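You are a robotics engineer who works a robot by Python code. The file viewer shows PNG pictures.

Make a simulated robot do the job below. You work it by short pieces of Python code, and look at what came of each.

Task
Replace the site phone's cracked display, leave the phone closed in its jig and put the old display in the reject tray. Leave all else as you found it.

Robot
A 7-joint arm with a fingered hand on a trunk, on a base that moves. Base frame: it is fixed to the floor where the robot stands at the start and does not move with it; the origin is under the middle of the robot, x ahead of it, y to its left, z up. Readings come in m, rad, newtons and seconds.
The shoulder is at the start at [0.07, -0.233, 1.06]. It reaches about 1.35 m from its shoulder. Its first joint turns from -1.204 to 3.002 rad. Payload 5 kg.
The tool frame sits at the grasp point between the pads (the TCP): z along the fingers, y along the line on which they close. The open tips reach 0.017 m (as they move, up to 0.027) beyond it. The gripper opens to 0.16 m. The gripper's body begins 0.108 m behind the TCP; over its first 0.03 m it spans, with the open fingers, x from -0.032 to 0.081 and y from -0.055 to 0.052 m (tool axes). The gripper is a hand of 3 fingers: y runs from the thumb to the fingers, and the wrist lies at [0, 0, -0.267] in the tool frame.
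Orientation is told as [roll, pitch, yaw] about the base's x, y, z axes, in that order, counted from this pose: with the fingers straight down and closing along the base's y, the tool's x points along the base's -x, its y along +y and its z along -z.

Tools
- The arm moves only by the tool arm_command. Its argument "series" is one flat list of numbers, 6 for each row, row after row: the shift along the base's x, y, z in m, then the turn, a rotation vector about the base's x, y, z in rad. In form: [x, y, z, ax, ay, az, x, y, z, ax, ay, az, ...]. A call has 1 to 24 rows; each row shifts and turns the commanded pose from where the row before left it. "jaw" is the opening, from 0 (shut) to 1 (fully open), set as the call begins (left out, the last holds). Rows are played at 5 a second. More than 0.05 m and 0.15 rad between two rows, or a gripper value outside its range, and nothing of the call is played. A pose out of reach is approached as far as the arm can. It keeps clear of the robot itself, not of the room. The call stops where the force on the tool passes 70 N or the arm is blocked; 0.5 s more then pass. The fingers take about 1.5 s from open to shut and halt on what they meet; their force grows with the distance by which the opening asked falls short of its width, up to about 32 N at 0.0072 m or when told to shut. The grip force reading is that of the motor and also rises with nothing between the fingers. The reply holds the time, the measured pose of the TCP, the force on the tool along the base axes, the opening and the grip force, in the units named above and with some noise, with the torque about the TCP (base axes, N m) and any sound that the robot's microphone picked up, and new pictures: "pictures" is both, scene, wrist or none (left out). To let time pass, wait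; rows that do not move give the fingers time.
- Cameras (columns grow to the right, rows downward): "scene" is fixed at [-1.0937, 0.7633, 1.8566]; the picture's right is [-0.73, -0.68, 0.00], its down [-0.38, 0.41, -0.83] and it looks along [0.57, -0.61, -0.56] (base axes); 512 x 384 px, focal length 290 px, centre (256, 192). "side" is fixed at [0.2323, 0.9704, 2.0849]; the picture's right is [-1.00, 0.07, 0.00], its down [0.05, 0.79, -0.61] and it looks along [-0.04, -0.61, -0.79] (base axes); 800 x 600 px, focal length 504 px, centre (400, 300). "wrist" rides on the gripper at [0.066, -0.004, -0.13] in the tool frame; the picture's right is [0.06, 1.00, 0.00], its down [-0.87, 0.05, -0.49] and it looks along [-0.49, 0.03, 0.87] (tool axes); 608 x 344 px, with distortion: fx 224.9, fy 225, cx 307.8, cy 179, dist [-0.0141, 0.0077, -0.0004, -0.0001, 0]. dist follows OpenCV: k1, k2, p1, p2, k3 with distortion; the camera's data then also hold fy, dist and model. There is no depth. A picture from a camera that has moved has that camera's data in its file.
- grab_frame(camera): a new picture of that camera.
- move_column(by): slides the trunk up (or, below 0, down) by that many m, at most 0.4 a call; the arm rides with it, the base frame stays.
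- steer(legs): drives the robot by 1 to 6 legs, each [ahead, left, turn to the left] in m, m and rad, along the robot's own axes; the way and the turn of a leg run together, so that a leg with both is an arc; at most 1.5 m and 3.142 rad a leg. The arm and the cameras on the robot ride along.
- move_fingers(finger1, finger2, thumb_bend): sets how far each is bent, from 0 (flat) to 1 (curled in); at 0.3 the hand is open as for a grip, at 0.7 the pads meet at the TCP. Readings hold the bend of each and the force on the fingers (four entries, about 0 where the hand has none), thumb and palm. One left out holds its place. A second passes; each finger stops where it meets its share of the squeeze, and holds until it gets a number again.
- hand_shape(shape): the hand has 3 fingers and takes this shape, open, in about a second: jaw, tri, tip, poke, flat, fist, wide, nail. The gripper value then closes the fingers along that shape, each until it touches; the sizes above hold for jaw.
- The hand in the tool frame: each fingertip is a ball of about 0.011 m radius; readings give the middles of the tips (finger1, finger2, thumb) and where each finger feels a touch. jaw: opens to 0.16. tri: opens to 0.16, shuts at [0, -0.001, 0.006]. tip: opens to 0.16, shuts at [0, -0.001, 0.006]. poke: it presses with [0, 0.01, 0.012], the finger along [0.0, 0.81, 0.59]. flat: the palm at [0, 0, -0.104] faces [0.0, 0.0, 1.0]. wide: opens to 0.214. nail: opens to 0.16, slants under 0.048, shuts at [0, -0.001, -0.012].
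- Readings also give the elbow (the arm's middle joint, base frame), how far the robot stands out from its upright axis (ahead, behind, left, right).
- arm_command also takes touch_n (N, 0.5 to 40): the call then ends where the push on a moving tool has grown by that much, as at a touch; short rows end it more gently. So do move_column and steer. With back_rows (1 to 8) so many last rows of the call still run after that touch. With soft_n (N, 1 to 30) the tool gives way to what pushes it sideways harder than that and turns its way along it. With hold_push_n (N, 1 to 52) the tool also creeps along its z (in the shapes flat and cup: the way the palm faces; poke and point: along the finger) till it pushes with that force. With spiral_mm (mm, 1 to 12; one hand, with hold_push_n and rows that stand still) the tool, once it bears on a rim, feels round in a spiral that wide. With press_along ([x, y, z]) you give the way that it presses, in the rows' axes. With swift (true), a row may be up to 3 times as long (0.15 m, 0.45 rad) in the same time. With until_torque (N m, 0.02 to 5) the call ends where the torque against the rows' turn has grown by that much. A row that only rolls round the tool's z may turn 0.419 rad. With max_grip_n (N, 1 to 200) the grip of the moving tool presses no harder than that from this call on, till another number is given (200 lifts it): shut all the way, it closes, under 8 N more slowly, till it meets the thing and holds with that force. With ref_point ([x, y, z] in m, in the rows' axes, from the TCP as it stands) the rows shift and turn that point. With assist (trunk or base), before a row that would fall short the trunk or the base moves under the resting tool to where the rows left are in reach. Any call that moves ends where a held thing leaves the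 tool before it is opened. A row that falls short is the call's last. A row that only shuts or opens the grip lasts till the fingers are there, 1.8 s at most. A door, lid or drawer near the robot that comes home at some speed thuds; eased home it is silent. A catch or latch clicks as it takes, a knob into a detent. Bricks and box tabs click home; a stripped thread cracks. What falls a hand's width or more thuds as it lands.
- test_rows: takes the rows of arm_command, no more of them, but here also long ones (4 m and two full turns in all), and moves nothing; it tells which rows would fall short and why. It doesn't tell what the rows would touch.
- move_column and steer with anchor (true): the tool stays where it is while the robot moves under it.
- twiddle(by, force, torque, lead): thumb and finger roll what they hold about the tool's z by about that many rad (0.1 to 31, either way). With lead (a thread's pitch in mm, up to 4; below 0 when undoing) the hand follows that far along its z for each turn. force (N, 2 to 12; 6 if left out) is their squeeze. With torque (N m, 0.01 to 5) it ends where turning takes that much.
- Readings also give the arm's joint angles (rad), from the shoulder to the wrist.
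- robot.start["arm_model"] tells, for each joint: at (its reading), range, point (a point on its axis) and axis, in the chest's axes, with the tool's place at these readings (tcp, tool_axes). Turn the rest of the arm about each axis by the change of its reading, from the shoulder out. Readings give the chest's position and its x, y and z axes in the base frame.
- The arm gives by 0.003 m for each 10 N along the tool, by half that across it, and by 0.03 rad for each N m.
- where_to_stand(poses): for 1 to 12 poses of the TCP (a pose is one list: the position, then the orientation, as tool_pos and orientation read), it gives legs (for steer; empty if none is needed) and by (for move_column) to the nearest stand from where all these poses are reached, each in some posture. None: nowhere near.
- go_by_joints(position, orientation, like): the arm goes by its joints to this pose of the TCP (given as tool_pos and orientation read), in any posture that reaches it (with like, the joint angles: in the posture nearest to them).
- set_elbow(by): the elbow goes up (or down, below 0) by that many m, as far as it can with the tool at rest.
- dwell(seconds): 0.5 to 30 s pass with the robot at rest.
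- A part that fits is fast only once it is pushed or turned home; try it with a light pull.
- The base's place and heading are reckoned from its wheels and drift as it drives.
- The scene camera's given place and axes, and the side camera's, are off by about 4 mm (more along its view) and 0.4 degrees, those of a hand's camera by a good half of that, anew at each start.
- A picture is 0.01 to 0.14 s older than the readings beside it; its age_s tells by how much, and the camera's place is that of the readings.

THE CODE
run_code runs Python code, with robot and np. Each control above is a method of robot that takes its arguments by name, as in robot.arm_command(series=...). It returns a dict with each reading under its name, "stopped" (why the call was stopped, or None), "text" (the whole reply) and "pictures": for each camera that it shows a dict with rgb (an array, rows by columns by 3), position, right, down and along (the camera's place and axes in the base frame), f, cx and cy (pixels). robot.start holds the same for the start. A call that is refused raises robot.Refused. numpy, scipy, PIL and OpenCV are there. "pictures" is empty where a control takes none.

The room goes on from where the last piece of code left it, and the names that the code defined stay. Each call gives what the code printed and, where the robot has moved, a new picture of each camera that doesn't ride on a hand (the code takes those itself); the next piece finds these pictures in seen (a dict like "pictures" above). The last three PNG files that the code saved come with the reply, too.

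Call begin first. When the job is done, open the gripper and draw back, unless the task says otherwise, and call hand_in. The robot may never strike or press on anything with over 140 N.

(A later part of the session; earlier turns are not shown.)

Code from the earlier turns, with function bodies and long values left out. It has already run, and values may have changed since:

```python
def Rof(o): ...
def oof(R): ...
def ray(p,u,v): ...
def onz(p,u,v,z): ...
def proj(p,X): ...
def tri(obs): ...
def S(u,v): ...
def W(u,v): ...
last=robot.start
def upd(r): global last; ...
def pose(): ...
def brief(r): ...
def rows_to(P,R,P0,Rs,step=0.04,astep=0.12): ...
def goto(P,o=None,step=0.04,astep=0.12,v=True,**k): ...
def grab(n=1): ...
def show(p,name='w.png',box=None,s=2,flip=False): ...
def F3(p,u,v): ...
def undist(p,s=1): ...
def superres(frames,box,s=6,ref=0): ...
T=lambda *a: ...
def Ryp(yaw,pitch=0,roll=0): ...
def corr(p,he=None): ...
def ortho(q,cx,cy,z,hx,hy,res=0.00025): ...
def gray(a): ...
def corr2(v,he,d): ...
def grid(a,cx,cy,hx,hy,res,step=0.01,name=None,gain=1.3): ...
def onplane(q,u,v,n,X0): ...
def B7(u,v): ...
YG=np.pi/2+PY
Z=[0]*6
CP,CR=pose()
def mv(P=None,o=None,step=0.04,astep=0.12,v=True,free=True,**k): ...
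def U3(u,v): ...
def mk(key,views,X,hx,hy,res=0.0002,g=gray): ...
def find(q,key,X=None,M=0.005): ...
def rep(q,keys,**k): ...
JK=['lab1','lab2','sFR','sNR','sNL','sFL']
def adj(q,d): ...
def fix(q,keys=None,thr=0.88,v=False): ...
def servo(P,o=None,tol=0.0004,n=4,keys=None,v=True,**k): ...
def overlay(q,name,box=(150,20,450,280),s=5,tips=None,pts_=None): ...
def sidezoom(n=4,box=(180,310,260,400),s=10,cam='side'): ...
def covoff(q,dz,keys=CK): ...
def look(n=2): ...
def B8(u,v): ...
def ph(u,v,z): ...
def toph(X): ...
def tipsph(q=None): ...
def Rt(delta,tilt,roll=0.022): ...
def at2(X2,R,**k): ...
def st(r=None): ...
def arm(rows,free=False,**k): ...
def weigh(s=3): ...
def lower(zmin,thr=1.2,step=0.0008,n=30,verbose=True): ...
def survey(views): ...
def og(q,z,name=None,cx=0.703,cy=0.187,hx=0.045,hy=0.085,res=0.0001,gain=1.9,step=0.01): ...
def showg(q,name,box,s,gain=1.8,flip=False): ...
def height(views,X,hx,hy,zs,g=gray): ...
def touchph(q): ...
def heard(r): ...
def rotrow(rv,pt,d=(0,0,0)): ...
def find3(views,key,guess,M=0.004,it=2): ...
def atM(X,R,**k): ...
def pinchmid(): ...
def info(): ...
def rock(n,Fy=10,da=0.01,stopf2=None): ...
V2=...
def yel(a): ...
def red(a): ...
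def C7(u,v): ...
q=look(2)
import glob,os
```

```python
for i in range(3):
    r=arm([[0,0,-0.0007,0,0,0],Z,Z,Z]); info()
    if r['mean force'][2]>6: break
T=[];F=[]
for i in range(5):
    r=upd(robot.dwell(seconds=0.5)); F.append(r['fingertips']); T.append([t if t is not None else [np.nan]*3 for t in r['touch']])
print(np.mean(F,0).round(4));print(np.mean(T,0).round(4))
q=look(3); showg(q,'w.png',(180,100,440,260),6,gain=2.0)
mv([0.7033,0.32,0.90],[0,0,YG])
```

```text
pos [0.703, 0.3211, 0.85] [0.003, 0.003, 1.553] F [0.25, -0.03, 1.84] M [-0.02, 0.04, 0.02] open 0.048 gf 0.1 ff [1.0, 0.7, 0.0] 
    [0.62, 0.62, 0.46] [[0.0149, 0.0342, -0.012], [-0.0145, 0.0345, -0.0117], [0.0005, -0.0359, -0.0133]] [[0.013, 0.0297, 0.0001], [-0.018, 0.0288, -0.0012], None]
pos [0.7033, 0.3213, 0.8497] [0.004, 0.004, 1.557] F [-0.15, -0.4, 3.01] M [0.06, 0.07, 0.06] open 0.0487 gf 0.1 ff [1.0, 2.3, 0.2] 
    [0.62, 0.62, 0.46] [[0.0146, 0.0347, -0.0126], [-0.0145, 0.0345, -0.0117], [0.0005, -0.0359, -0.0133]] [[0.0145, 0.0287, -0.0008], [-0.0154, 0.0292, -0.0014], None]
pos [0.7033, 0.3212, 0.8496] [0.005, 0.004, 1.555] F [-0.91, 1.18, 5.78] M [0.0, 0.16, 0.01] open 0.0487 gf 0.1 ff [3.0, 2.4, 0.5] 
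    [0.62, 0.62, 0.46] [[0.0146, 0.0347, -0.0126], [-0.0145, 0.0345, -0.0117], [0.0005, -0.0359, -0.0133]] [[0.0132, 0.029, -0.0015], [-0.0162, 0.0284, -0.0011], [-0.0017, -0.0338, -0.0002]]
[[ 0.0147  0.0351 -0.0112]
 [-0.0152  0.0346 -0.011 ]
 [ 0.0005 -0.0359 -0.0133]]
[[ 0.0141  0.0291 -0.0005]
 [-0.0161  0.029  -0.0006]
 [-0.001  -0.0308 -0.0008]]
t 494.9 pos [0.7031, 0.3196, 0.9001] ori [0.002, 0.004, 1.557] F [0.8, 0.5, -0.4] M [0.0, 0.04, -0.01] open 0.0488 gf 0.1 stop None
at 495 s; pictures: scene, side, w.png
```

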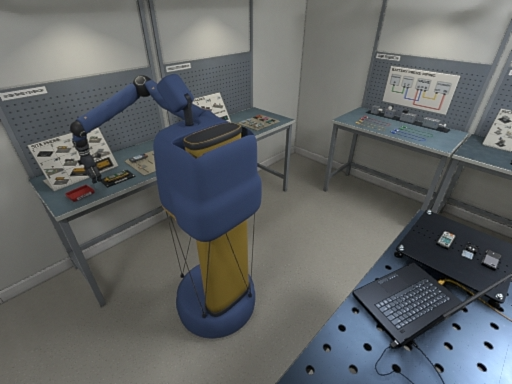

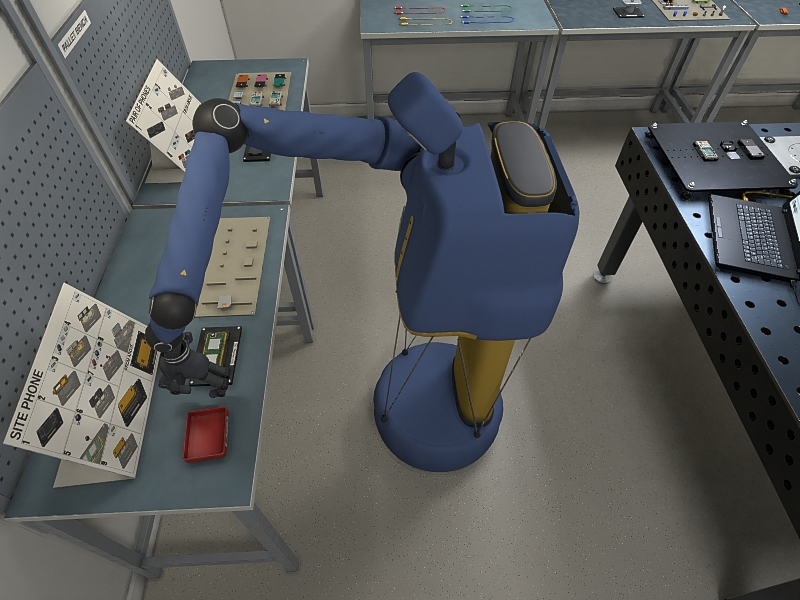

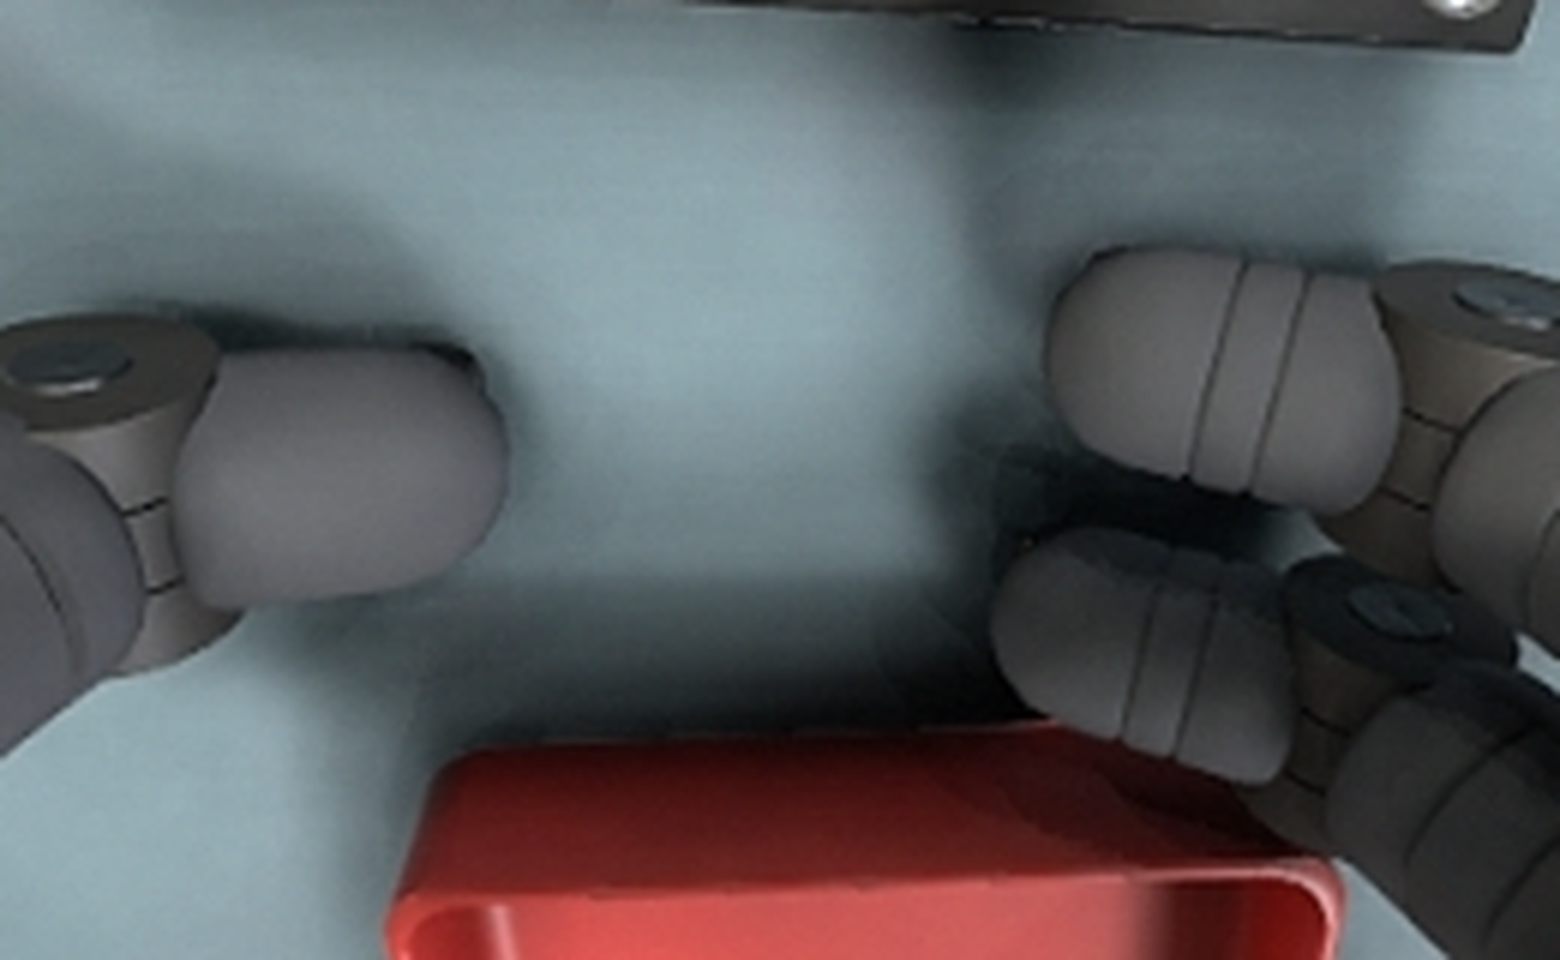

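```python
arm([Z]*4,jaw=0.22)
mv([0.7033,0.32,0.92],[0,0,YG],v=False)
mv([0.7030,0.196,0.92],[0,0,YG])
qb20=fix(look(3),JK,v=True)
mv([0.7030,0.196,0.884],[0,0,YG])
lower(0.872,thr=1.5,step=0.0008)
info()
q=fix(look(3),JK,v=True); showg(q,'w.png',(180,60,440,260),5,gain=1.8)
print(touchph(q), q['tp'])
```

```text
t 498.5 pos [0.703, 0.1959, 0.9207] ori [0.0, 0.0, 1.555] F [0.1, -0.3, 0.8] M [-0.03, 0.0, 0.0] open 0.0341 gf 0.0 stop None
['lab2', 'sFL'] [ 0.5009  0.3097 -1.0332 -0.4436 -0.4293  0.4029] rms 0.52
t 500.0 pos [0.7023, 0.1966, 0.886] ori [0.0, 0.002, 1.553] F [0.3, 0.9, 0.6] M [0.04, 0.0, 0.02] open 0.0341 gf 0.0 stop None
0.8833 pos [0.7017, 0.1975, 0.884] [0.0, 0.002, 1.553] F [-0.09, -0.14, 0.19] M [-0.01, -0.03, -0.03] open 0.0341 gf 0.1 ff [0.1, 0.0, 0.0] 
0.8825 pos [0.7017, 0.1975, 0.884] [0.0, 0.002, 1.553] F [0.24, -0.38, -0.02] M [0.04, 0.0, 0.0] open 0.0341 gf 0.1 ff [0.1, 0.1, 0.0] 
0.8817 pos [0.702, 0.1979, 0.8818] [0.0, 0.002, 1.553] F [-0.16, -0.04, -0.24] M [0.0, -0.01, -0.03] open 0.0341 gf 0.0 ff [0.1, 0.0, 0.1] 
0.8809 pos [0.7026, 0.1966, 0.8815] [0.0, 0.002, 1.553] F [-0.1, -0.03, 0.15] M [-0.03, 0.04, 0.02] open 0.0341 gf 0.0 ff [0.0, 0.0, 0.1] 
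0.8801 pos [0.7028, 0.1972, 0.8799] [0.0, 0.002, 1.553] F [-0.27, 0.13, -0.1] M [-0.01, 0.0, 0.02] open 0.0341 gf 0.0 ff [0.1, 0.0, 0.1] 
0.8793 pos [0.7028, 0.1972, 0.8799] [0.0, 0.002, 1.553] F [-0.09, 0.33, 0.01] M [-0.04, -0.03, -0.01] open 0.0341 gf 0.1 ff [0.0, 0.1, 0.1] 
0.8785 pos [0.7023, 0.198, 0.8781] [0.0, 0.002, 1.553] F [0.02, 0.18, -0.06] M [-0.01, -0.01, 0.01] open 0.0341 gf 0.0 ff [0.0, 0.0, 0.1] 
0.8777 pos [0.7027, 0.1979, 0.878] [0.0, 0.002, 1.553] F [-0.21, -0.09, -0.1] M [-0.02, 0.03, -0.01] open 0.0341 gf 0.1 ff [0.1, 0.0, 0.0] 
0.8769 pos [0.702, 0.1961, 0.8778] [0.002, 0.002, 1.553] F [-0.3, -0.14, 0.81] M [-0.02, 0.06, -0.01] open 0.0342 gf 0.0 ff [0.6, 0.4, 0.1] 
0.8761 pos [0.7025, 0.1968, 0.8771] [0.002, 0.002, 1.555] F [0.01, -0.64, 2.53] M [-0.06, 0.0, 0.0] open 0.0354 gf 0.0 ff [0.7, 0.7, 0.6] 
pos [0.7025, 0.1968, 0.8771] [0.002, 0.002, 1.555] F [0.01, -0.64, 2.53] M [-0.06, 0.0, 0.0] open 0.0354 gf 0.0 ff [0.7, 0.7, 0.6] 
    [0.66, 0.66, 0.51] [[0.0144, 0.0278, -0.0116], [-0.0147, 0.0279, -0.0122], [0.001, -0.03, -0.0129]] [[0.0131, 0.0219, -0.0013], [-0.0159, 0.0211, -0.001], [-0.0016, -0.0218, -0.0011]]
['lab2', 'sNL', 'sFL'] [-0.3155  0.1767 -0.8841 -1.767   0.6481  0.3003] rms 0.25
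[array([-0.0232,  0.0014,  0.8785]), array([-0.0224,  0.0304,  0.8781]), array([0.0205, 0.0162, 0.8781])] [0.7023 0.1971 0.8771]
at 510 s; pictures: scene, side, w.png
```

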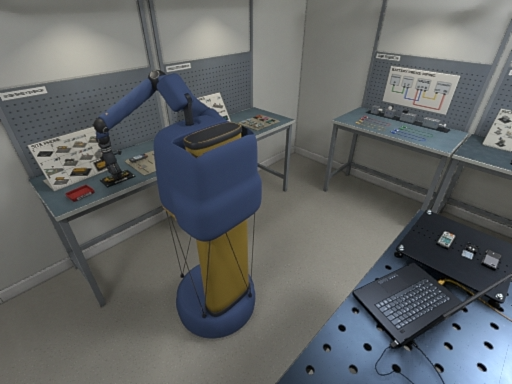

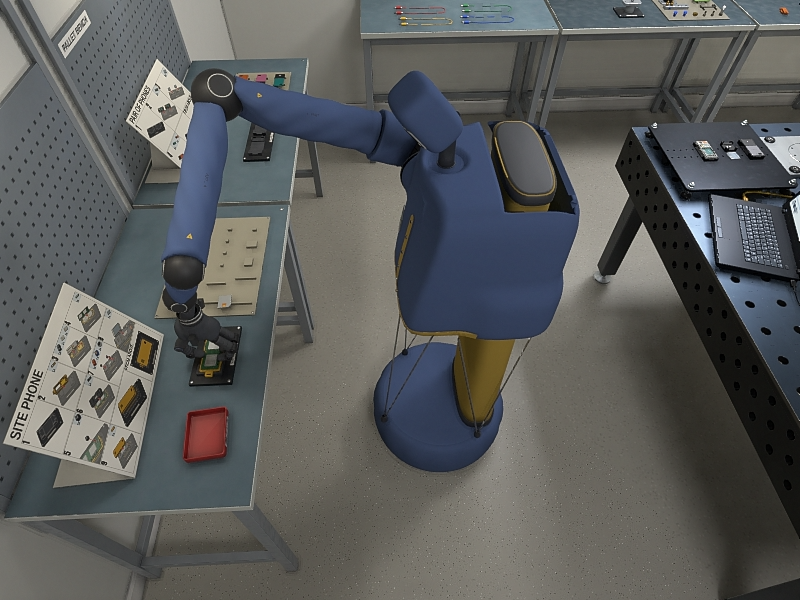

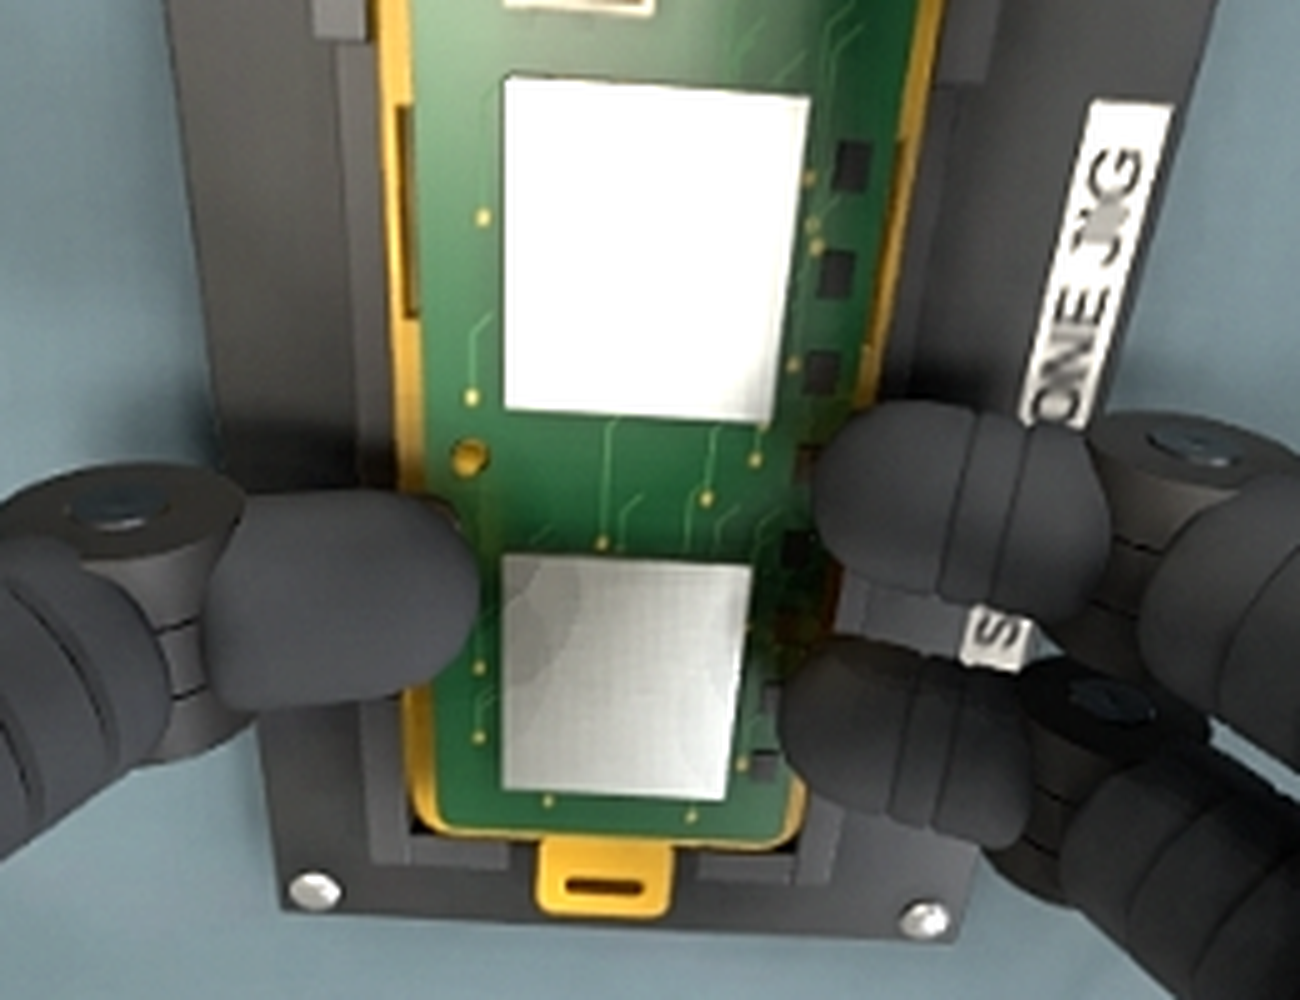

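```python
mv([0.7030,0.196,0.888],[0,0,YG],v=False)
arm([Z]*4,jaw=0.30)
mv([0.7027,0.1815,0.888],[0,0,YG])
qbh=fix(look(3),JK,v=True); print(qbh['tp'],tipsph(qbh).round(4))
mv([0.7027,0.1815,0.879],[0,0,YG])
lower(0.8740,thr=1.2,step=0.0008)
info()
q=fix(look(3),JK,v=True); print(q['tp'],tipsph(q).round(4)); qb_seat=q
showg(q,'w.png',(180,60,440,260),5,gain=1.8)
```

```text
t 512.4 pos [0.7031, 0.1812, 0.8885] ori [0.0, 0.0, 1.555] F [0.6, -0.7, -0.9] M [0.03, 0.0, 0.02] open 0.0487 gf 0.1 stop None
['lab2', 'sNR', 'sNL', 'sFL'] [ 0.9625  0.1655  0.279  -0.3494 -1.4703  0.654 ] rms 0.43
[0.7021 0.1819 0.8882] [[-0.035  -0.0163  0.9002]
 [-0.035   0.0147  0.899 ]
 [ 0.0347 -0.0003  0.9016]]
t 513.0 pos [0.7026, 0.1825, 0.8783] ori [0.002, 0.002, 1.553] F [0.0, 0.9, -0.1] M [0.01, 0.04, 0.0] open 0.0487 gf 0.1 stop None
0.8782 pos [0.703, 0.183, 0.8782] [0.0, 0.002, 1.553] F [0.03, 0.05, 0.23] M [0.01, -0.05, -0.03] open 0.0487 gf 0.0 ff [0.1, 0.0, 0.0] 
0.8774 pos [0.7031, 0.183, 0.8782] [0.0, 0.002, 1.553] F [-0.04, 0.65, 0.08] M [0.0, -0.01, -0.05] open 0.0487 gf 0.1 ff [0.0, 0.0, 0.0] 
0.8766 pos [0.7019, 0.1819, 0.8762] [0.0, 0.002, 1.553] F [0.21, 0.22, 0.05] M [-0.03, -0.05, -0.02] open 0.0487 gf 0.1 ff [0.1, 0.0, 0.1] 
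0.8758 pos [0.7028, 0.1817, 0.8757] [0.0, 0.002, 1.553] F [-0.11, -0.03, 0.29] M [0.0, 0.0, 0.0] open 0.0487 gf 0.1 ff [0.1, 0.0, 0.1] 
0.8750 pos [0.7021, 0.1825, 0.8759] [0.0, 0.002, 1.553] F [0.16, 0.0, -0.05] M [0.01, -0.02, 0.01] open 0.0487 gf 0.1 ff [0.0, 0.1, 0.1] 
0.8742 pos [0.7022, 0.1826, 0.8759] [0.0, 0.002, 1.553] F [-0.12, 0.16, 0.39] M [-0.01, -0.02, -0.03] open 0.0487 gf 0.1 ff [0.2, 0.1, 0.0] 
pos [0.7022, 0.1826, 0.8759] [0.0, 0.002, 1.553] F [-0.12, 0.16, 0.39] M [-0.01, -0.02, -0.03] open 0.0487 gf 0.1 ff [0.2, 0.1, 0.0] 
    [0.62, 0.62, 0.46] [[0.0155, 0.0339, -0.012], [-0.0155, 0.0338, -0.0108], [-0.0004, -0.0359, -0.0135]] None
['lab2', 'sNL', 'sFL'] [ 2.1587  0.2477 -0.4038 -0.1744 -0.2931 -1.0071] rms 0.19
[0.7018 0.1825 0.8745] [[-0.0354 -0.0157  0.8865]
 [-0.0353  0.0153  0.8852]
 [ 0.0344  0.0003  0.888 ]]
at 518 s; pictures: scene, side, w.png
```

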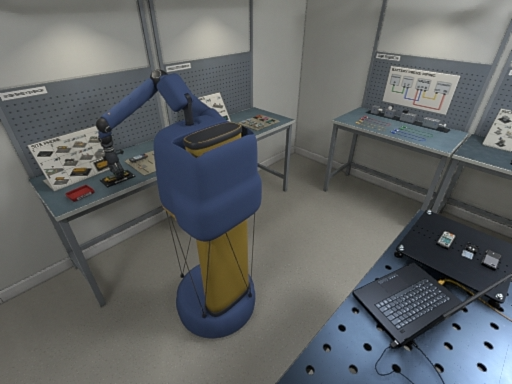

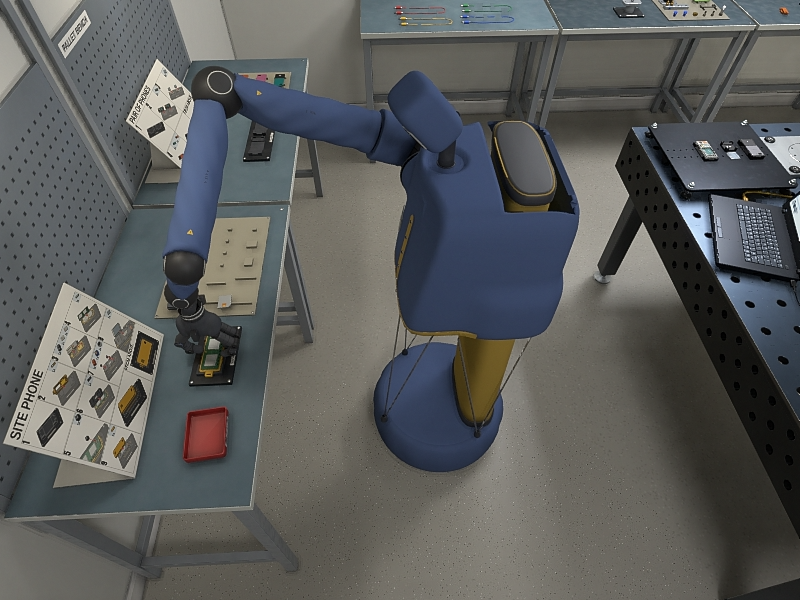

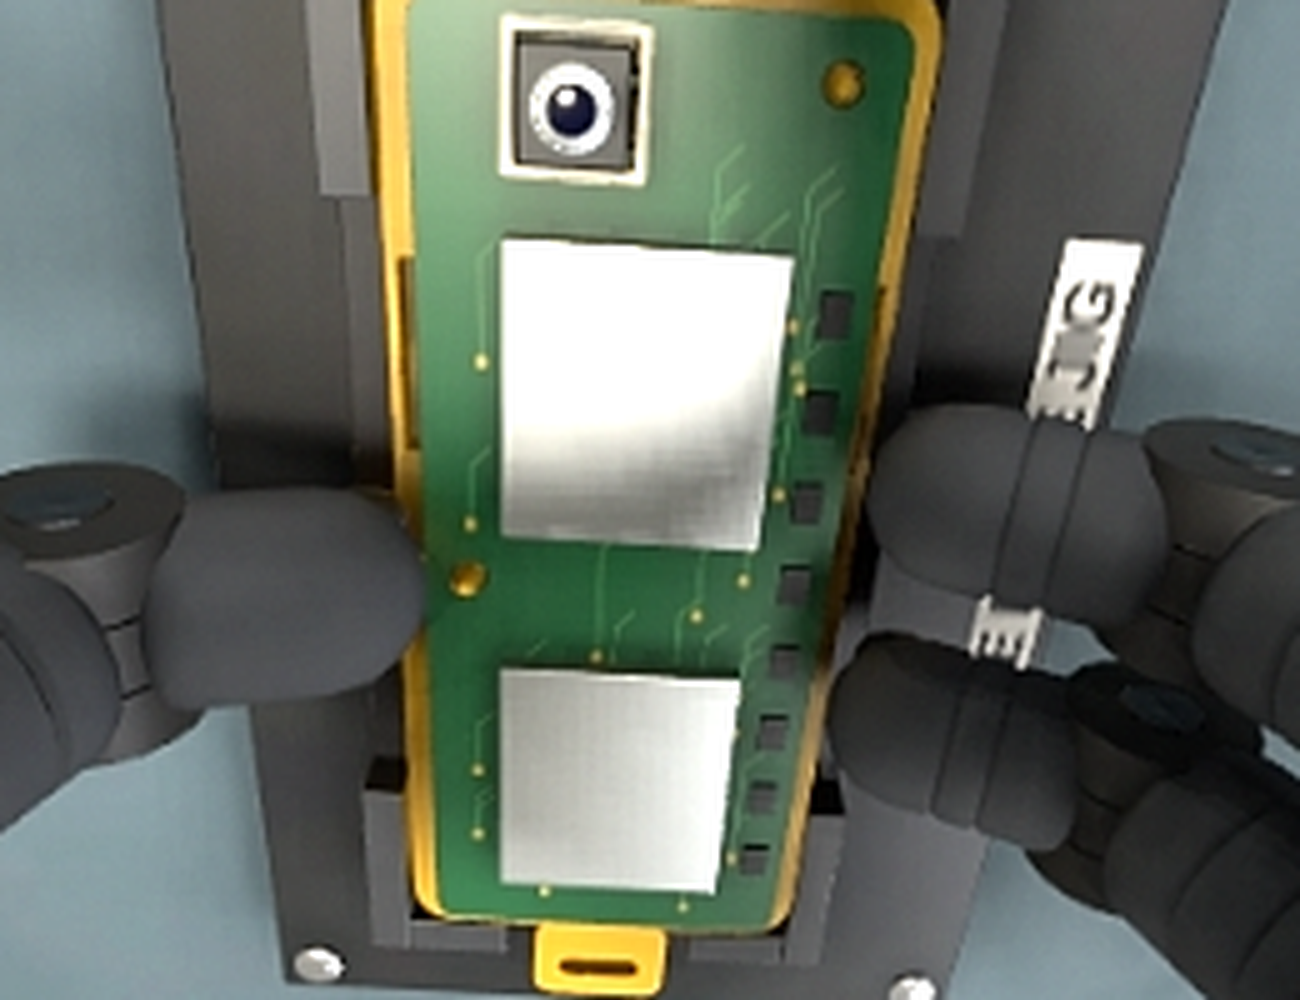

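```python
vsb=[qbh,qb_seat]
mk('bC',vsb,(0.6845,0.160,0.8784),0.0035,0.012)
mk('bD',vsb,(0.7225,0.220,0.8782),0.0025,0.010)
mk('bM',vsb,(0.700,0.189,0.8782),0.010,0.0065)
mk('bK',vsb,(0.710,0.1315,0.8876),0.0045,0.0045)
mk('bE',vsb,(0.703,0.2375,0.8782),0.014,0.0025)
mk('bF',vsb,(0.683,0.2225,0.8784),0.003,0.011)
BK=['bC','bD','bM','bK','bE','bF']
for v in (qbh,qb_seat,qb20,V2[0],V2[1]): rep(v,BK)
mk('tab',vsb,(0.7045,0.2555,0.8744),0.008,0.004)
r=arm([Z]*10,jaw=0.15,max_grip_n=5); info()
q=fix(look(3),JK,v=True); print(q['tp'],tipsph(q).round(4),touchph(q)); rep(q,BK+['tab'])
showg(q,'w.png',(180,60,440,260),5,gain=1.8)
```

```text
bC(0.0,-0.1|0.99) bD(-0.0,-0.1|0.99) bM(0.0,-0.0|0.97) bK(0.0,-0.1|0.98) bE(0.0,-0.0|0.96) bF(-0.0,-0.0|0.97)
bC(0.0,0.0|0.99) bD(0.0,0.1|0.99) bM(-0.0,0.0|0.98) bK(-0.0,0.1|0.97) bE(-0.0,0.1|0.96) bF(0.0,0.0|0.98)
bC(0.1,-0.2|0.95) bD(0.1,-0.2|0.85) bM(0.0,-0.3|0.68) bK(0.1,-0.1|0.86) bE(-0.1,-0.3|0.65) bF(-0.0,-0.0|0.94)
bC(0.1,-0.3|0.96) bD(0.1,-0.3|0.87) bM(0.0,-0.4|0.68) bK(-0.0,-0.1|0.75) bE(0.0,-0.2|0.74) bF(-0.1,-0.1|0.90)
bC(0.1,-0.1|0.96) bD(0.1,-0.2|0.88) bM(0.0,-0.3|0.69) bK(0.1,-0.1|0.88) bE(0.0,-0.0|0.76) bF(-0.0,0.1|0.89)
pos [0.702, 0.1829, 0.876] [0.002, 0.0, 1.553] F [0.34, 0.03, 2.39] M [0.0, 0.01, -0.02] open 0.0359 gf 5.2 ff [6.6, 7.5, 15.2] 
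    [0.66, 0.66, 0.5] [[0.0149, 0.0286, -0.012], [-0.0158, 0.028, -0.012], [-0.0006, -0.0309, -0.0131]] [[0.0173, 0.0232, -0.0019], [-0.0128, 0.023, -0.0023], [0.0005, -0.0257, -0.0025]]
['lab2', 'sNL', 'sFL'] [ 1.3135  0.786  -0.9923 -1.956  -0.2111 -1.3908] rms 0.4
[0.7021 0.1825 0.8756] [[-0.0298 -0.015   0.8876]
 [-0.0292  0.0157  0.8876]
 [ 0.0297  0.0005  0.8886]] [array([-0.0244, -0.0174,  0.8775]), array([-0.0242,  0.0127,  0.8779]), array([ 0.0245, -0.0006,  0.8781])]
bC(0.0,0.0|0.98) bD(0.1,0.1|0.95) bM(0.1,0.1|0.90) bK(0.1,0.1|0.96) bE(-0.2,0.2|0.95) bF(-0.0,0.1|0.95) tab(0.0,0.0|0.99)
at 521 s; pictures: scene, side, w.png
```

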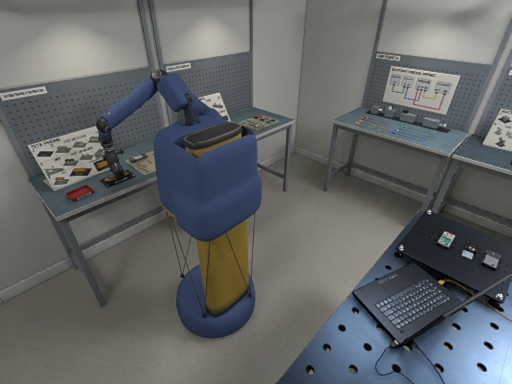

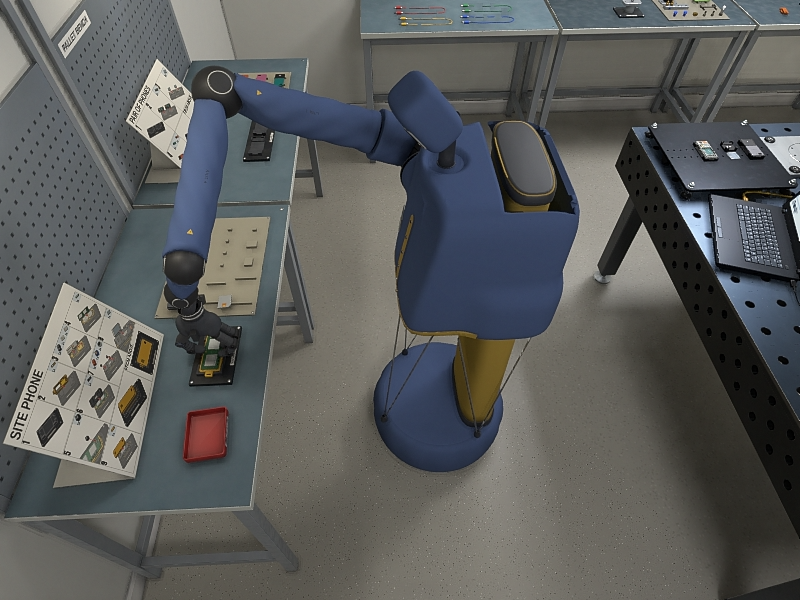

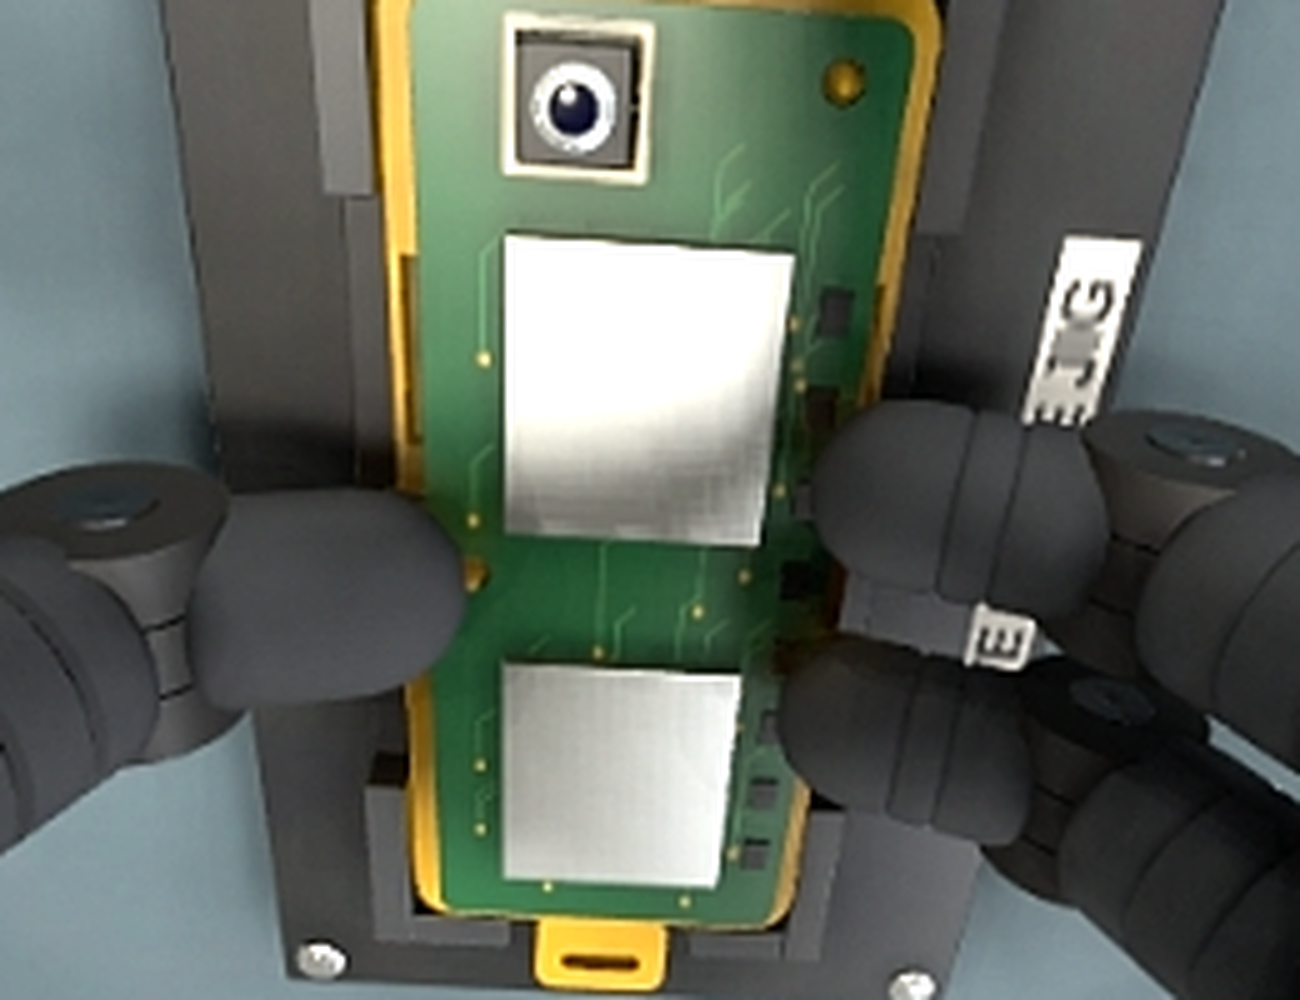

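```python
for i in range(6):
    r=arm([[0,0,0.001,0,0,0],Z,Z,Z]); st()
    if r['stopped']: break
    if i%2==1:
        q=fix(look(2),JK); print(q['tp']); rep(q,BK+['tab'])
info()
showg(q,'w.png',(180,60,440,260),5,gain=1.8)
```

```text
pos [0.702, 0.1829, 0.876] [0.002, 0.0, 1.553] F [0.6, 0.01, 2.73] M [0.04, 0.05, -0.02] open 0.0359 gf 5.0 ff [6.7, 7.4, 15.3] 
pos [0.7024, 0.1831, 0.8765] [0.0, 0.002, 1.553] F [0.53, 0.34, -0.26] M [0.01, 0.03, 0.03] open 0.0358 gf 4.8 ff [3.4, 4.2, 16.3] 
[0.7024 0.1826 0.876 ]
bC(-0.1,0.2|0.97) bD(0.1,0.7|0.98) bM(0.0,0.5|0.89) bK(-0.0,0.3|0.96) bE(0.0,0.6|0.92) bF(0.0,0.3|0.93) tab(0.0,0.1|0.99)
pos [0.703, 0.1827, 0.8764] [0.0, 0.002, 1.555] F [1.62, 0.67, -0.1] M [0.03, -0.01, 0.06] open 0.0343 gf 5.0 ff [0.1, 4.8, 16.7] 
pos [0.7019, 0.1824, 0.8791] [0.0, 0.002, 1.555] F [3.15, -0.14, -0.4] M [0.0, 0.01, 0.04] open 0.0334 gf 5.6 ff [0.0, 5.0, 16.7] 
[0.7025 0.1824 0.8779]
bC(-0.5,0.4|0.96) bD(0.1,2.1|0.95) bM(-0.2,1.3|0.74) bK(-0.2,0.2|0.97) bE(-0.3,2.2|0.89) bF(-0.4,1.5|0.88) tab(-0.0,0.3|0.99)
pos [0.7024, 0.1835, 0.8796] [0.0, 0.002, 1.555] F [2.68, -0.12, -0.49] M [-0.02, 0.0, 0.02] open 0.0334 gf 5.1 ff [0.2, 6.0, 16.6] 
pos [0.7033, 0.182, 0.8795] [0.0, 0.002, 1.555] F [2.39, 0.75, -0.32] M [0.02, -0.02, 0.01] open 0.0334 gf 4.5 ff [0.0, 6.1, 16.4] 
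[0.7026 0.1821 0.8799]
bC(-1.1,1.0|0.96) bD(0.4,3.3|0.94) bM(-0.5,2.3|0.71) bK(-0.4,0.3|0.94) bE(-0.3,3.6|0.82) bF(-0.7,2.9|0.87) tab(-0.0,1.4|0.98)
pos [0.7033, 0.182, 0.8795] [0.0, 0.002, 1.555] F [2.39, 0.75, -0.32] M [0.02, -0.02, 0.01] open 0.0334 gf 4.5 ff [0.0, 6.1, 16.4] 
    [0.68, 0.66, 0.51] [[0.0143, 0.0246, -0.0118], [-0.015, 0.0269, -0.0117], [-0.0005, -0.0304, -0.0131]] [None, [-0.0118, 0.0243, -0.0009], [-0.0011, -0.0245, -0.0021]]
at 526 s; pictures: scene, side, w.png
```

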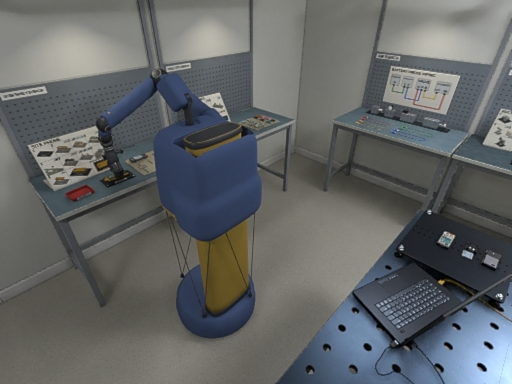

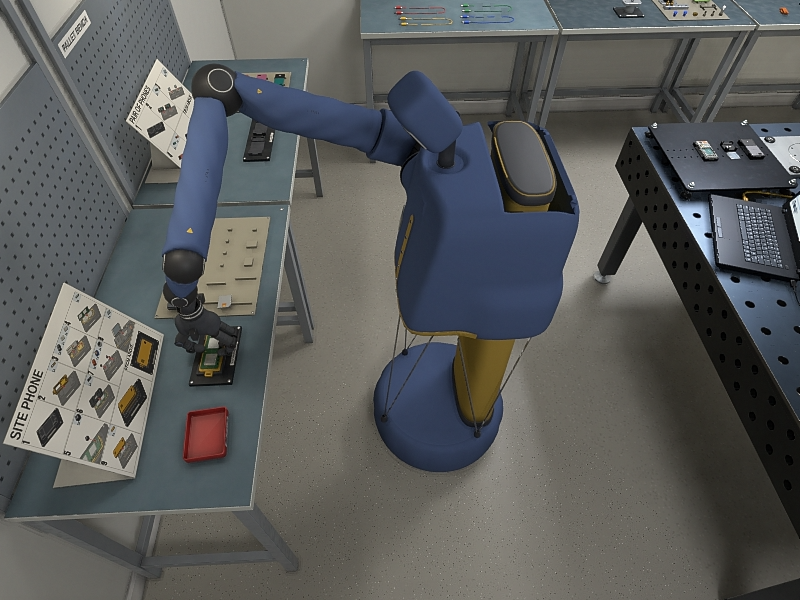

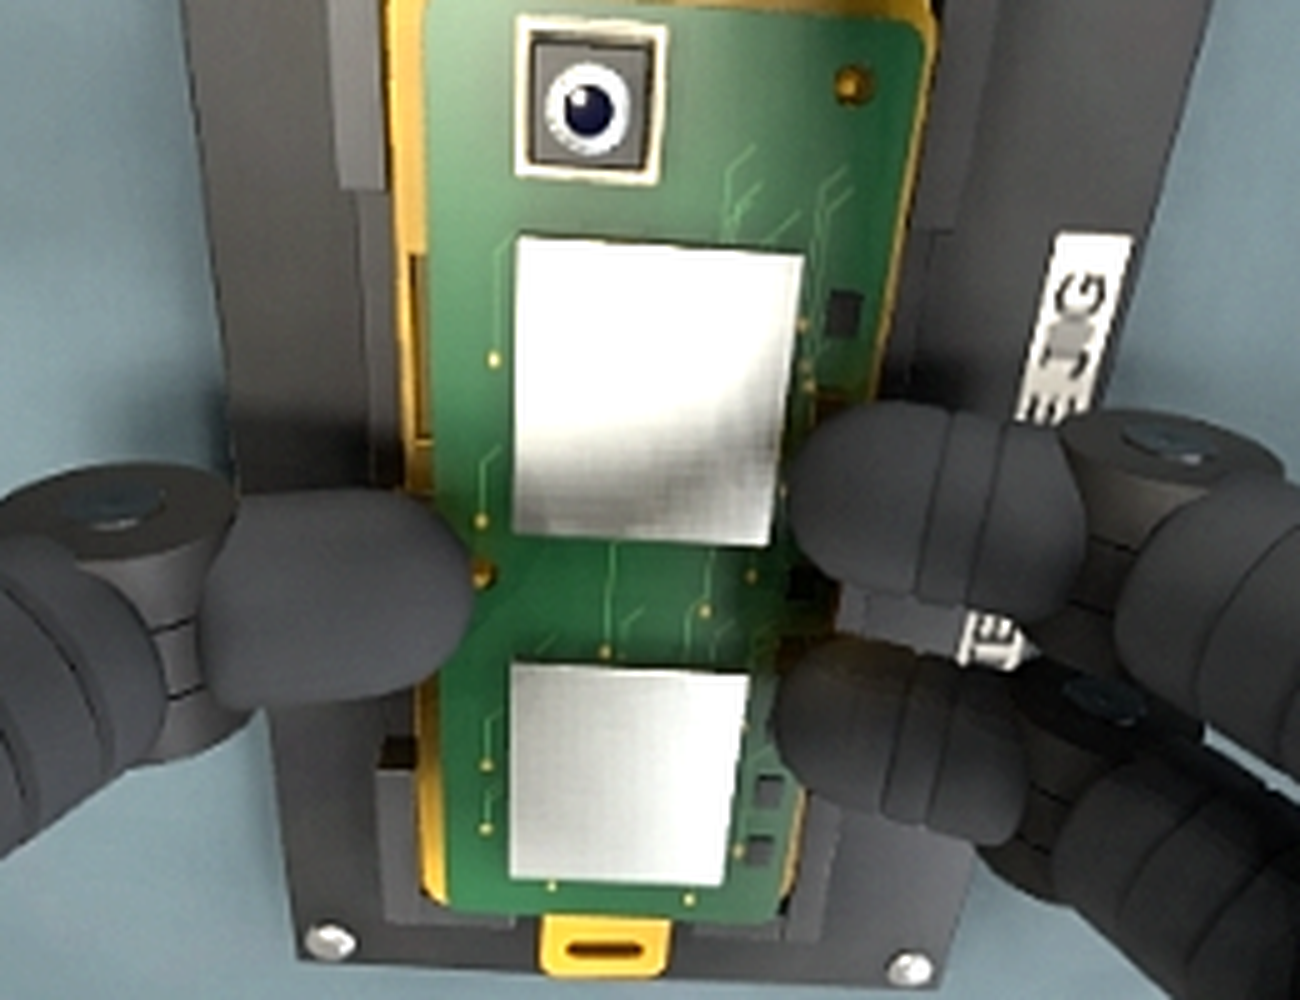

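```python
for i in range(6):
    r=arm([[0,0,-0.001,0,0,0],Z,Z,Z]); st()
    if r['stopped'] or r['mean force'][2]>1.5: break
r=arm([Z]*8,jaw=0.27); st()
r=arm([Z]*5,jaw=0.30); info()
q=fix(look(3),JK); print(q['tp'],CP); rep(q,BK+['tab'])
showg(q,'w.png',(180,60,440,260),5,gain=1.8)
```

```text
pos [0.7039, 0.1818, 0.8781] [0.0, 0.002, 1.553] F [4.15, -0.29, -0.08] M [-0.04, 0.0, 0.0] open 0.0303 gf 5.1 ff [0.2, 0.0, 16.2] stopped in row 4: the held thing left the tool; the commanded pose is now the measured one
pos [0.7038, 0.1821, 0.8785] [0.0, 0.002, 1.553] F [0.64, 0.08, -0.17] M [0.02, 0.01, 0.01] open 0.0425 gf 0.0 ff [0.1, 0.1, 0.1] 
pos [0.7038, 0.1821, 0.8785] [0.0, 0.002, 1.553] F [0.19, -0.05, -0.03] M [0.0, 0.04, 0.01] open 0.0484 gf 0.0 ff [0.0, 0.0, 0.0] 
    [0.62, 0.62, 0.46] [[0.0152, 0.0346, -0.0125], [-0.0152, 0.0347, -0.0121], [0.0006, -0.0361, -0.013]] None
[0.7036 0.1824 0.8785] [0.7039 0.1818 0.8781]
bC(1.8,0.1|0.99) bD(1.9,0.0|0.96) bM(1.8,0.1|0.96) bK(1.8,0.1|0.97) bE(1.9,0.0|0.90) bF(1.9,0.1|0.94) tab(1.0,-0.0|0.99)
at 531 s; pictures: scene, side, w.png
```

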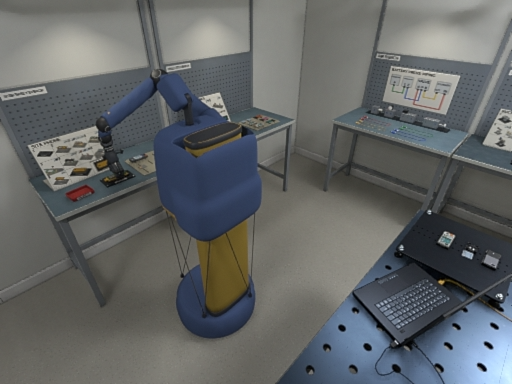

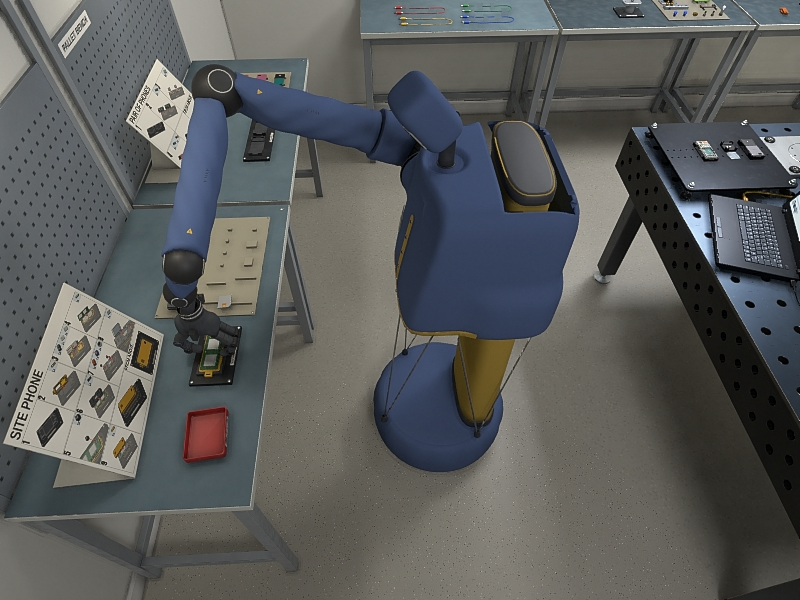

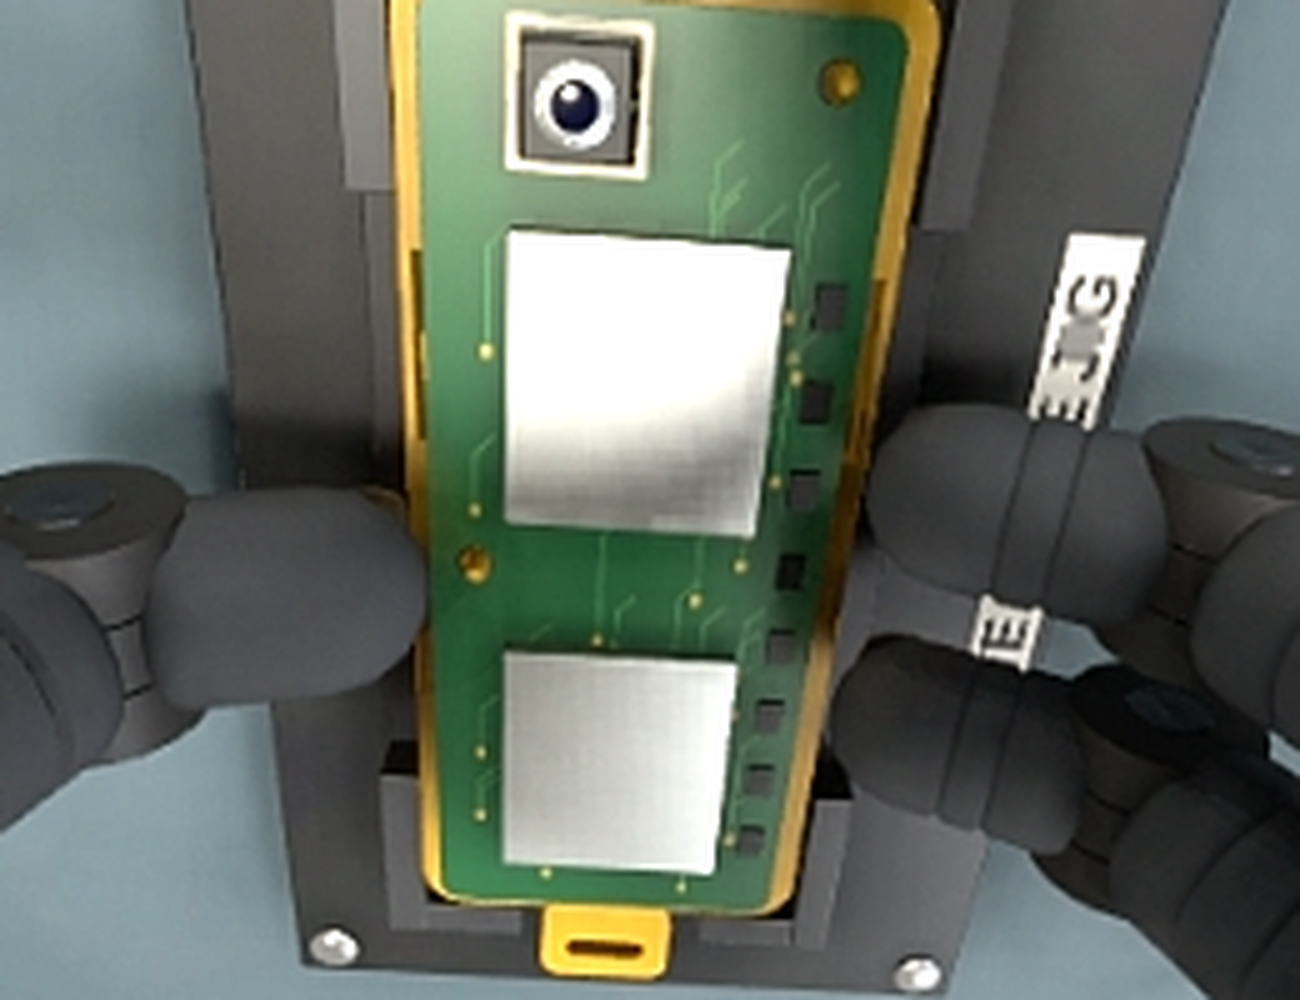

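```python
mv([0.7041,0.1800,0.8785],[0,0,YG])
lower(0.8742,thr=1.0,step=0.0008)
r=arm([Z]*5,jaw=0.265); info()
lower(0.8705,thr=0.9,step=0.0006); info()
q=fix(look(3),JK); print(q['tp'],CP,touchph(q)); rep(q,BK+['tab'])
showg(q,'w.png',(180,60,440,260),5,gain=1.8)
```

```text
t 531.7 pos [0.7036, 0.1806, 0.8796] ori [0.0, 0.002, 1.553] F [0.3, -0.6, -0.6] M [-0.01, 0.02, 0.0] open 0.0484 gf 0.0 stop None
0.8782 pos [0.7039, 0.1809, 0.879] [0.0, 0.002, 1.553] F [0.35, 0.18, -0.26] M [0.0, -0.03, 0.0] open 0.0484 gf 0.1 ff [0.0, 0.1, 0.0] 
0.8774 pos [0.704, 0.1809, 0.878] [0.0, 0.002, 1.553] F [0.23, -0.36, 0.18] M [0.02, -0.02, -0.02] open 0.0484 gf 0.1 ff [0.0, 0.1, 0.1] 
0.8766 pos [0.704, 0.1809, 0.878] [0.0, 0.002, 1.553] F [0.13, 0.07, -0.15] M [-0.02, -0.02, 0.03] open 0.0484 gf 0.1 ff [0.0, 0.1, 0.1] 
0.8758 pos [0.7043, 0.1812, 0.8769] [0.0, 0.002, 1.553] F [0.02, 0.08, -0.15] M [0.0, 0.04, -0.01] open 0.0484 gf 0.1 ff [0.0, 0.1, 0.0] 
0.8750 pos [0.704, 0.1785, 0.8755] [0.0, 0.002, 1.553] F [-0.18, 0.0, -0.02] M [0.03, 0.01, 0.01] open 0.0484 gf 0.1 ff [0.0, 0.0, 0.1] 
0.8742 pos [0.7041, 0.1802, 0.8742] [0.0, 0.002, 1.553] F [0.3, 0.08, 0.52] M [0.02, 0.01, 0.0] open 0.0484 gf 0.1 ff [0.0, 0.1, 0.0] 
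pos [0.7041, 0.1802, 0.8743] [0.0, 0.002, 1.553] F [0.12, 0.11, 0.17] M [-0.01, -0.01, -0.04] open 0.0415 gf 0.1 ff [0.2, 0.0, 0.5] 
    [0.64, 0.64, 0.5] [[0.0144, 0.032, -0.0112], [-0.0154, 0.0328, -0.0124], [-0.0004, -0.0335, -0.0132]] [None, None, [-0.0001, -0.0254, -0.0041]]
0.8736 pos [0.7041, 0.1802, 0.8743] [0.002, 0.002, 1.553] F [0.03, -0.14, 0.44] M [0.02, -0.03, 0.01] open 0.0414 gf 0.0 ff [0.2, 0.1, 0.3] 
0.8730 pos [0.7044, 0.1802, 0.874] [0.002, 0.002, 1.553] F [0.04, 0.41, 2.11] M [0.07, 0.06, 0.0] open 0.0416 gf 0.0 ff [0.6, 1.7, 0.2] 
pos [0.7044, 0.1802, 0.874] [0.002, 0.002, 1.553] F [0.04, 0.41, 2.11] M [0.07, 0.06, 0.0] open 0.0416 gf 0.0 ff [0.6, 1.7, 0.2] 
    [0.64, 0.64, 0.5] [[0.0146, 0.0318, -0.0123], [-0.0154, 0.0328, -0.0124], [-0.0004, -0.0335, -0.0132]] [[0.012, 0.0255, -0.0019], [-0.0159, 0.0264, -0.0009], None]
[0.7031 0.1801 0.8741] [0.7038 0.1803 0.873 ] [array([-0.0257, -0.0145,  0.8761]), array([-0.0266,  0.0134,  0.875 ]), None]
bC(0.2,-0.4|0.96) bD(0.3,-0.1|0.97) bM(0.3,-0.1|0.92) bK(0.4,-0.2|0.98) bE(0.2,0.1|0.91) bF(0.2,-0.2|0.95) tab(0.2,-0.1|0.99)
at 541 s; pictures: scene, side, w.png
```

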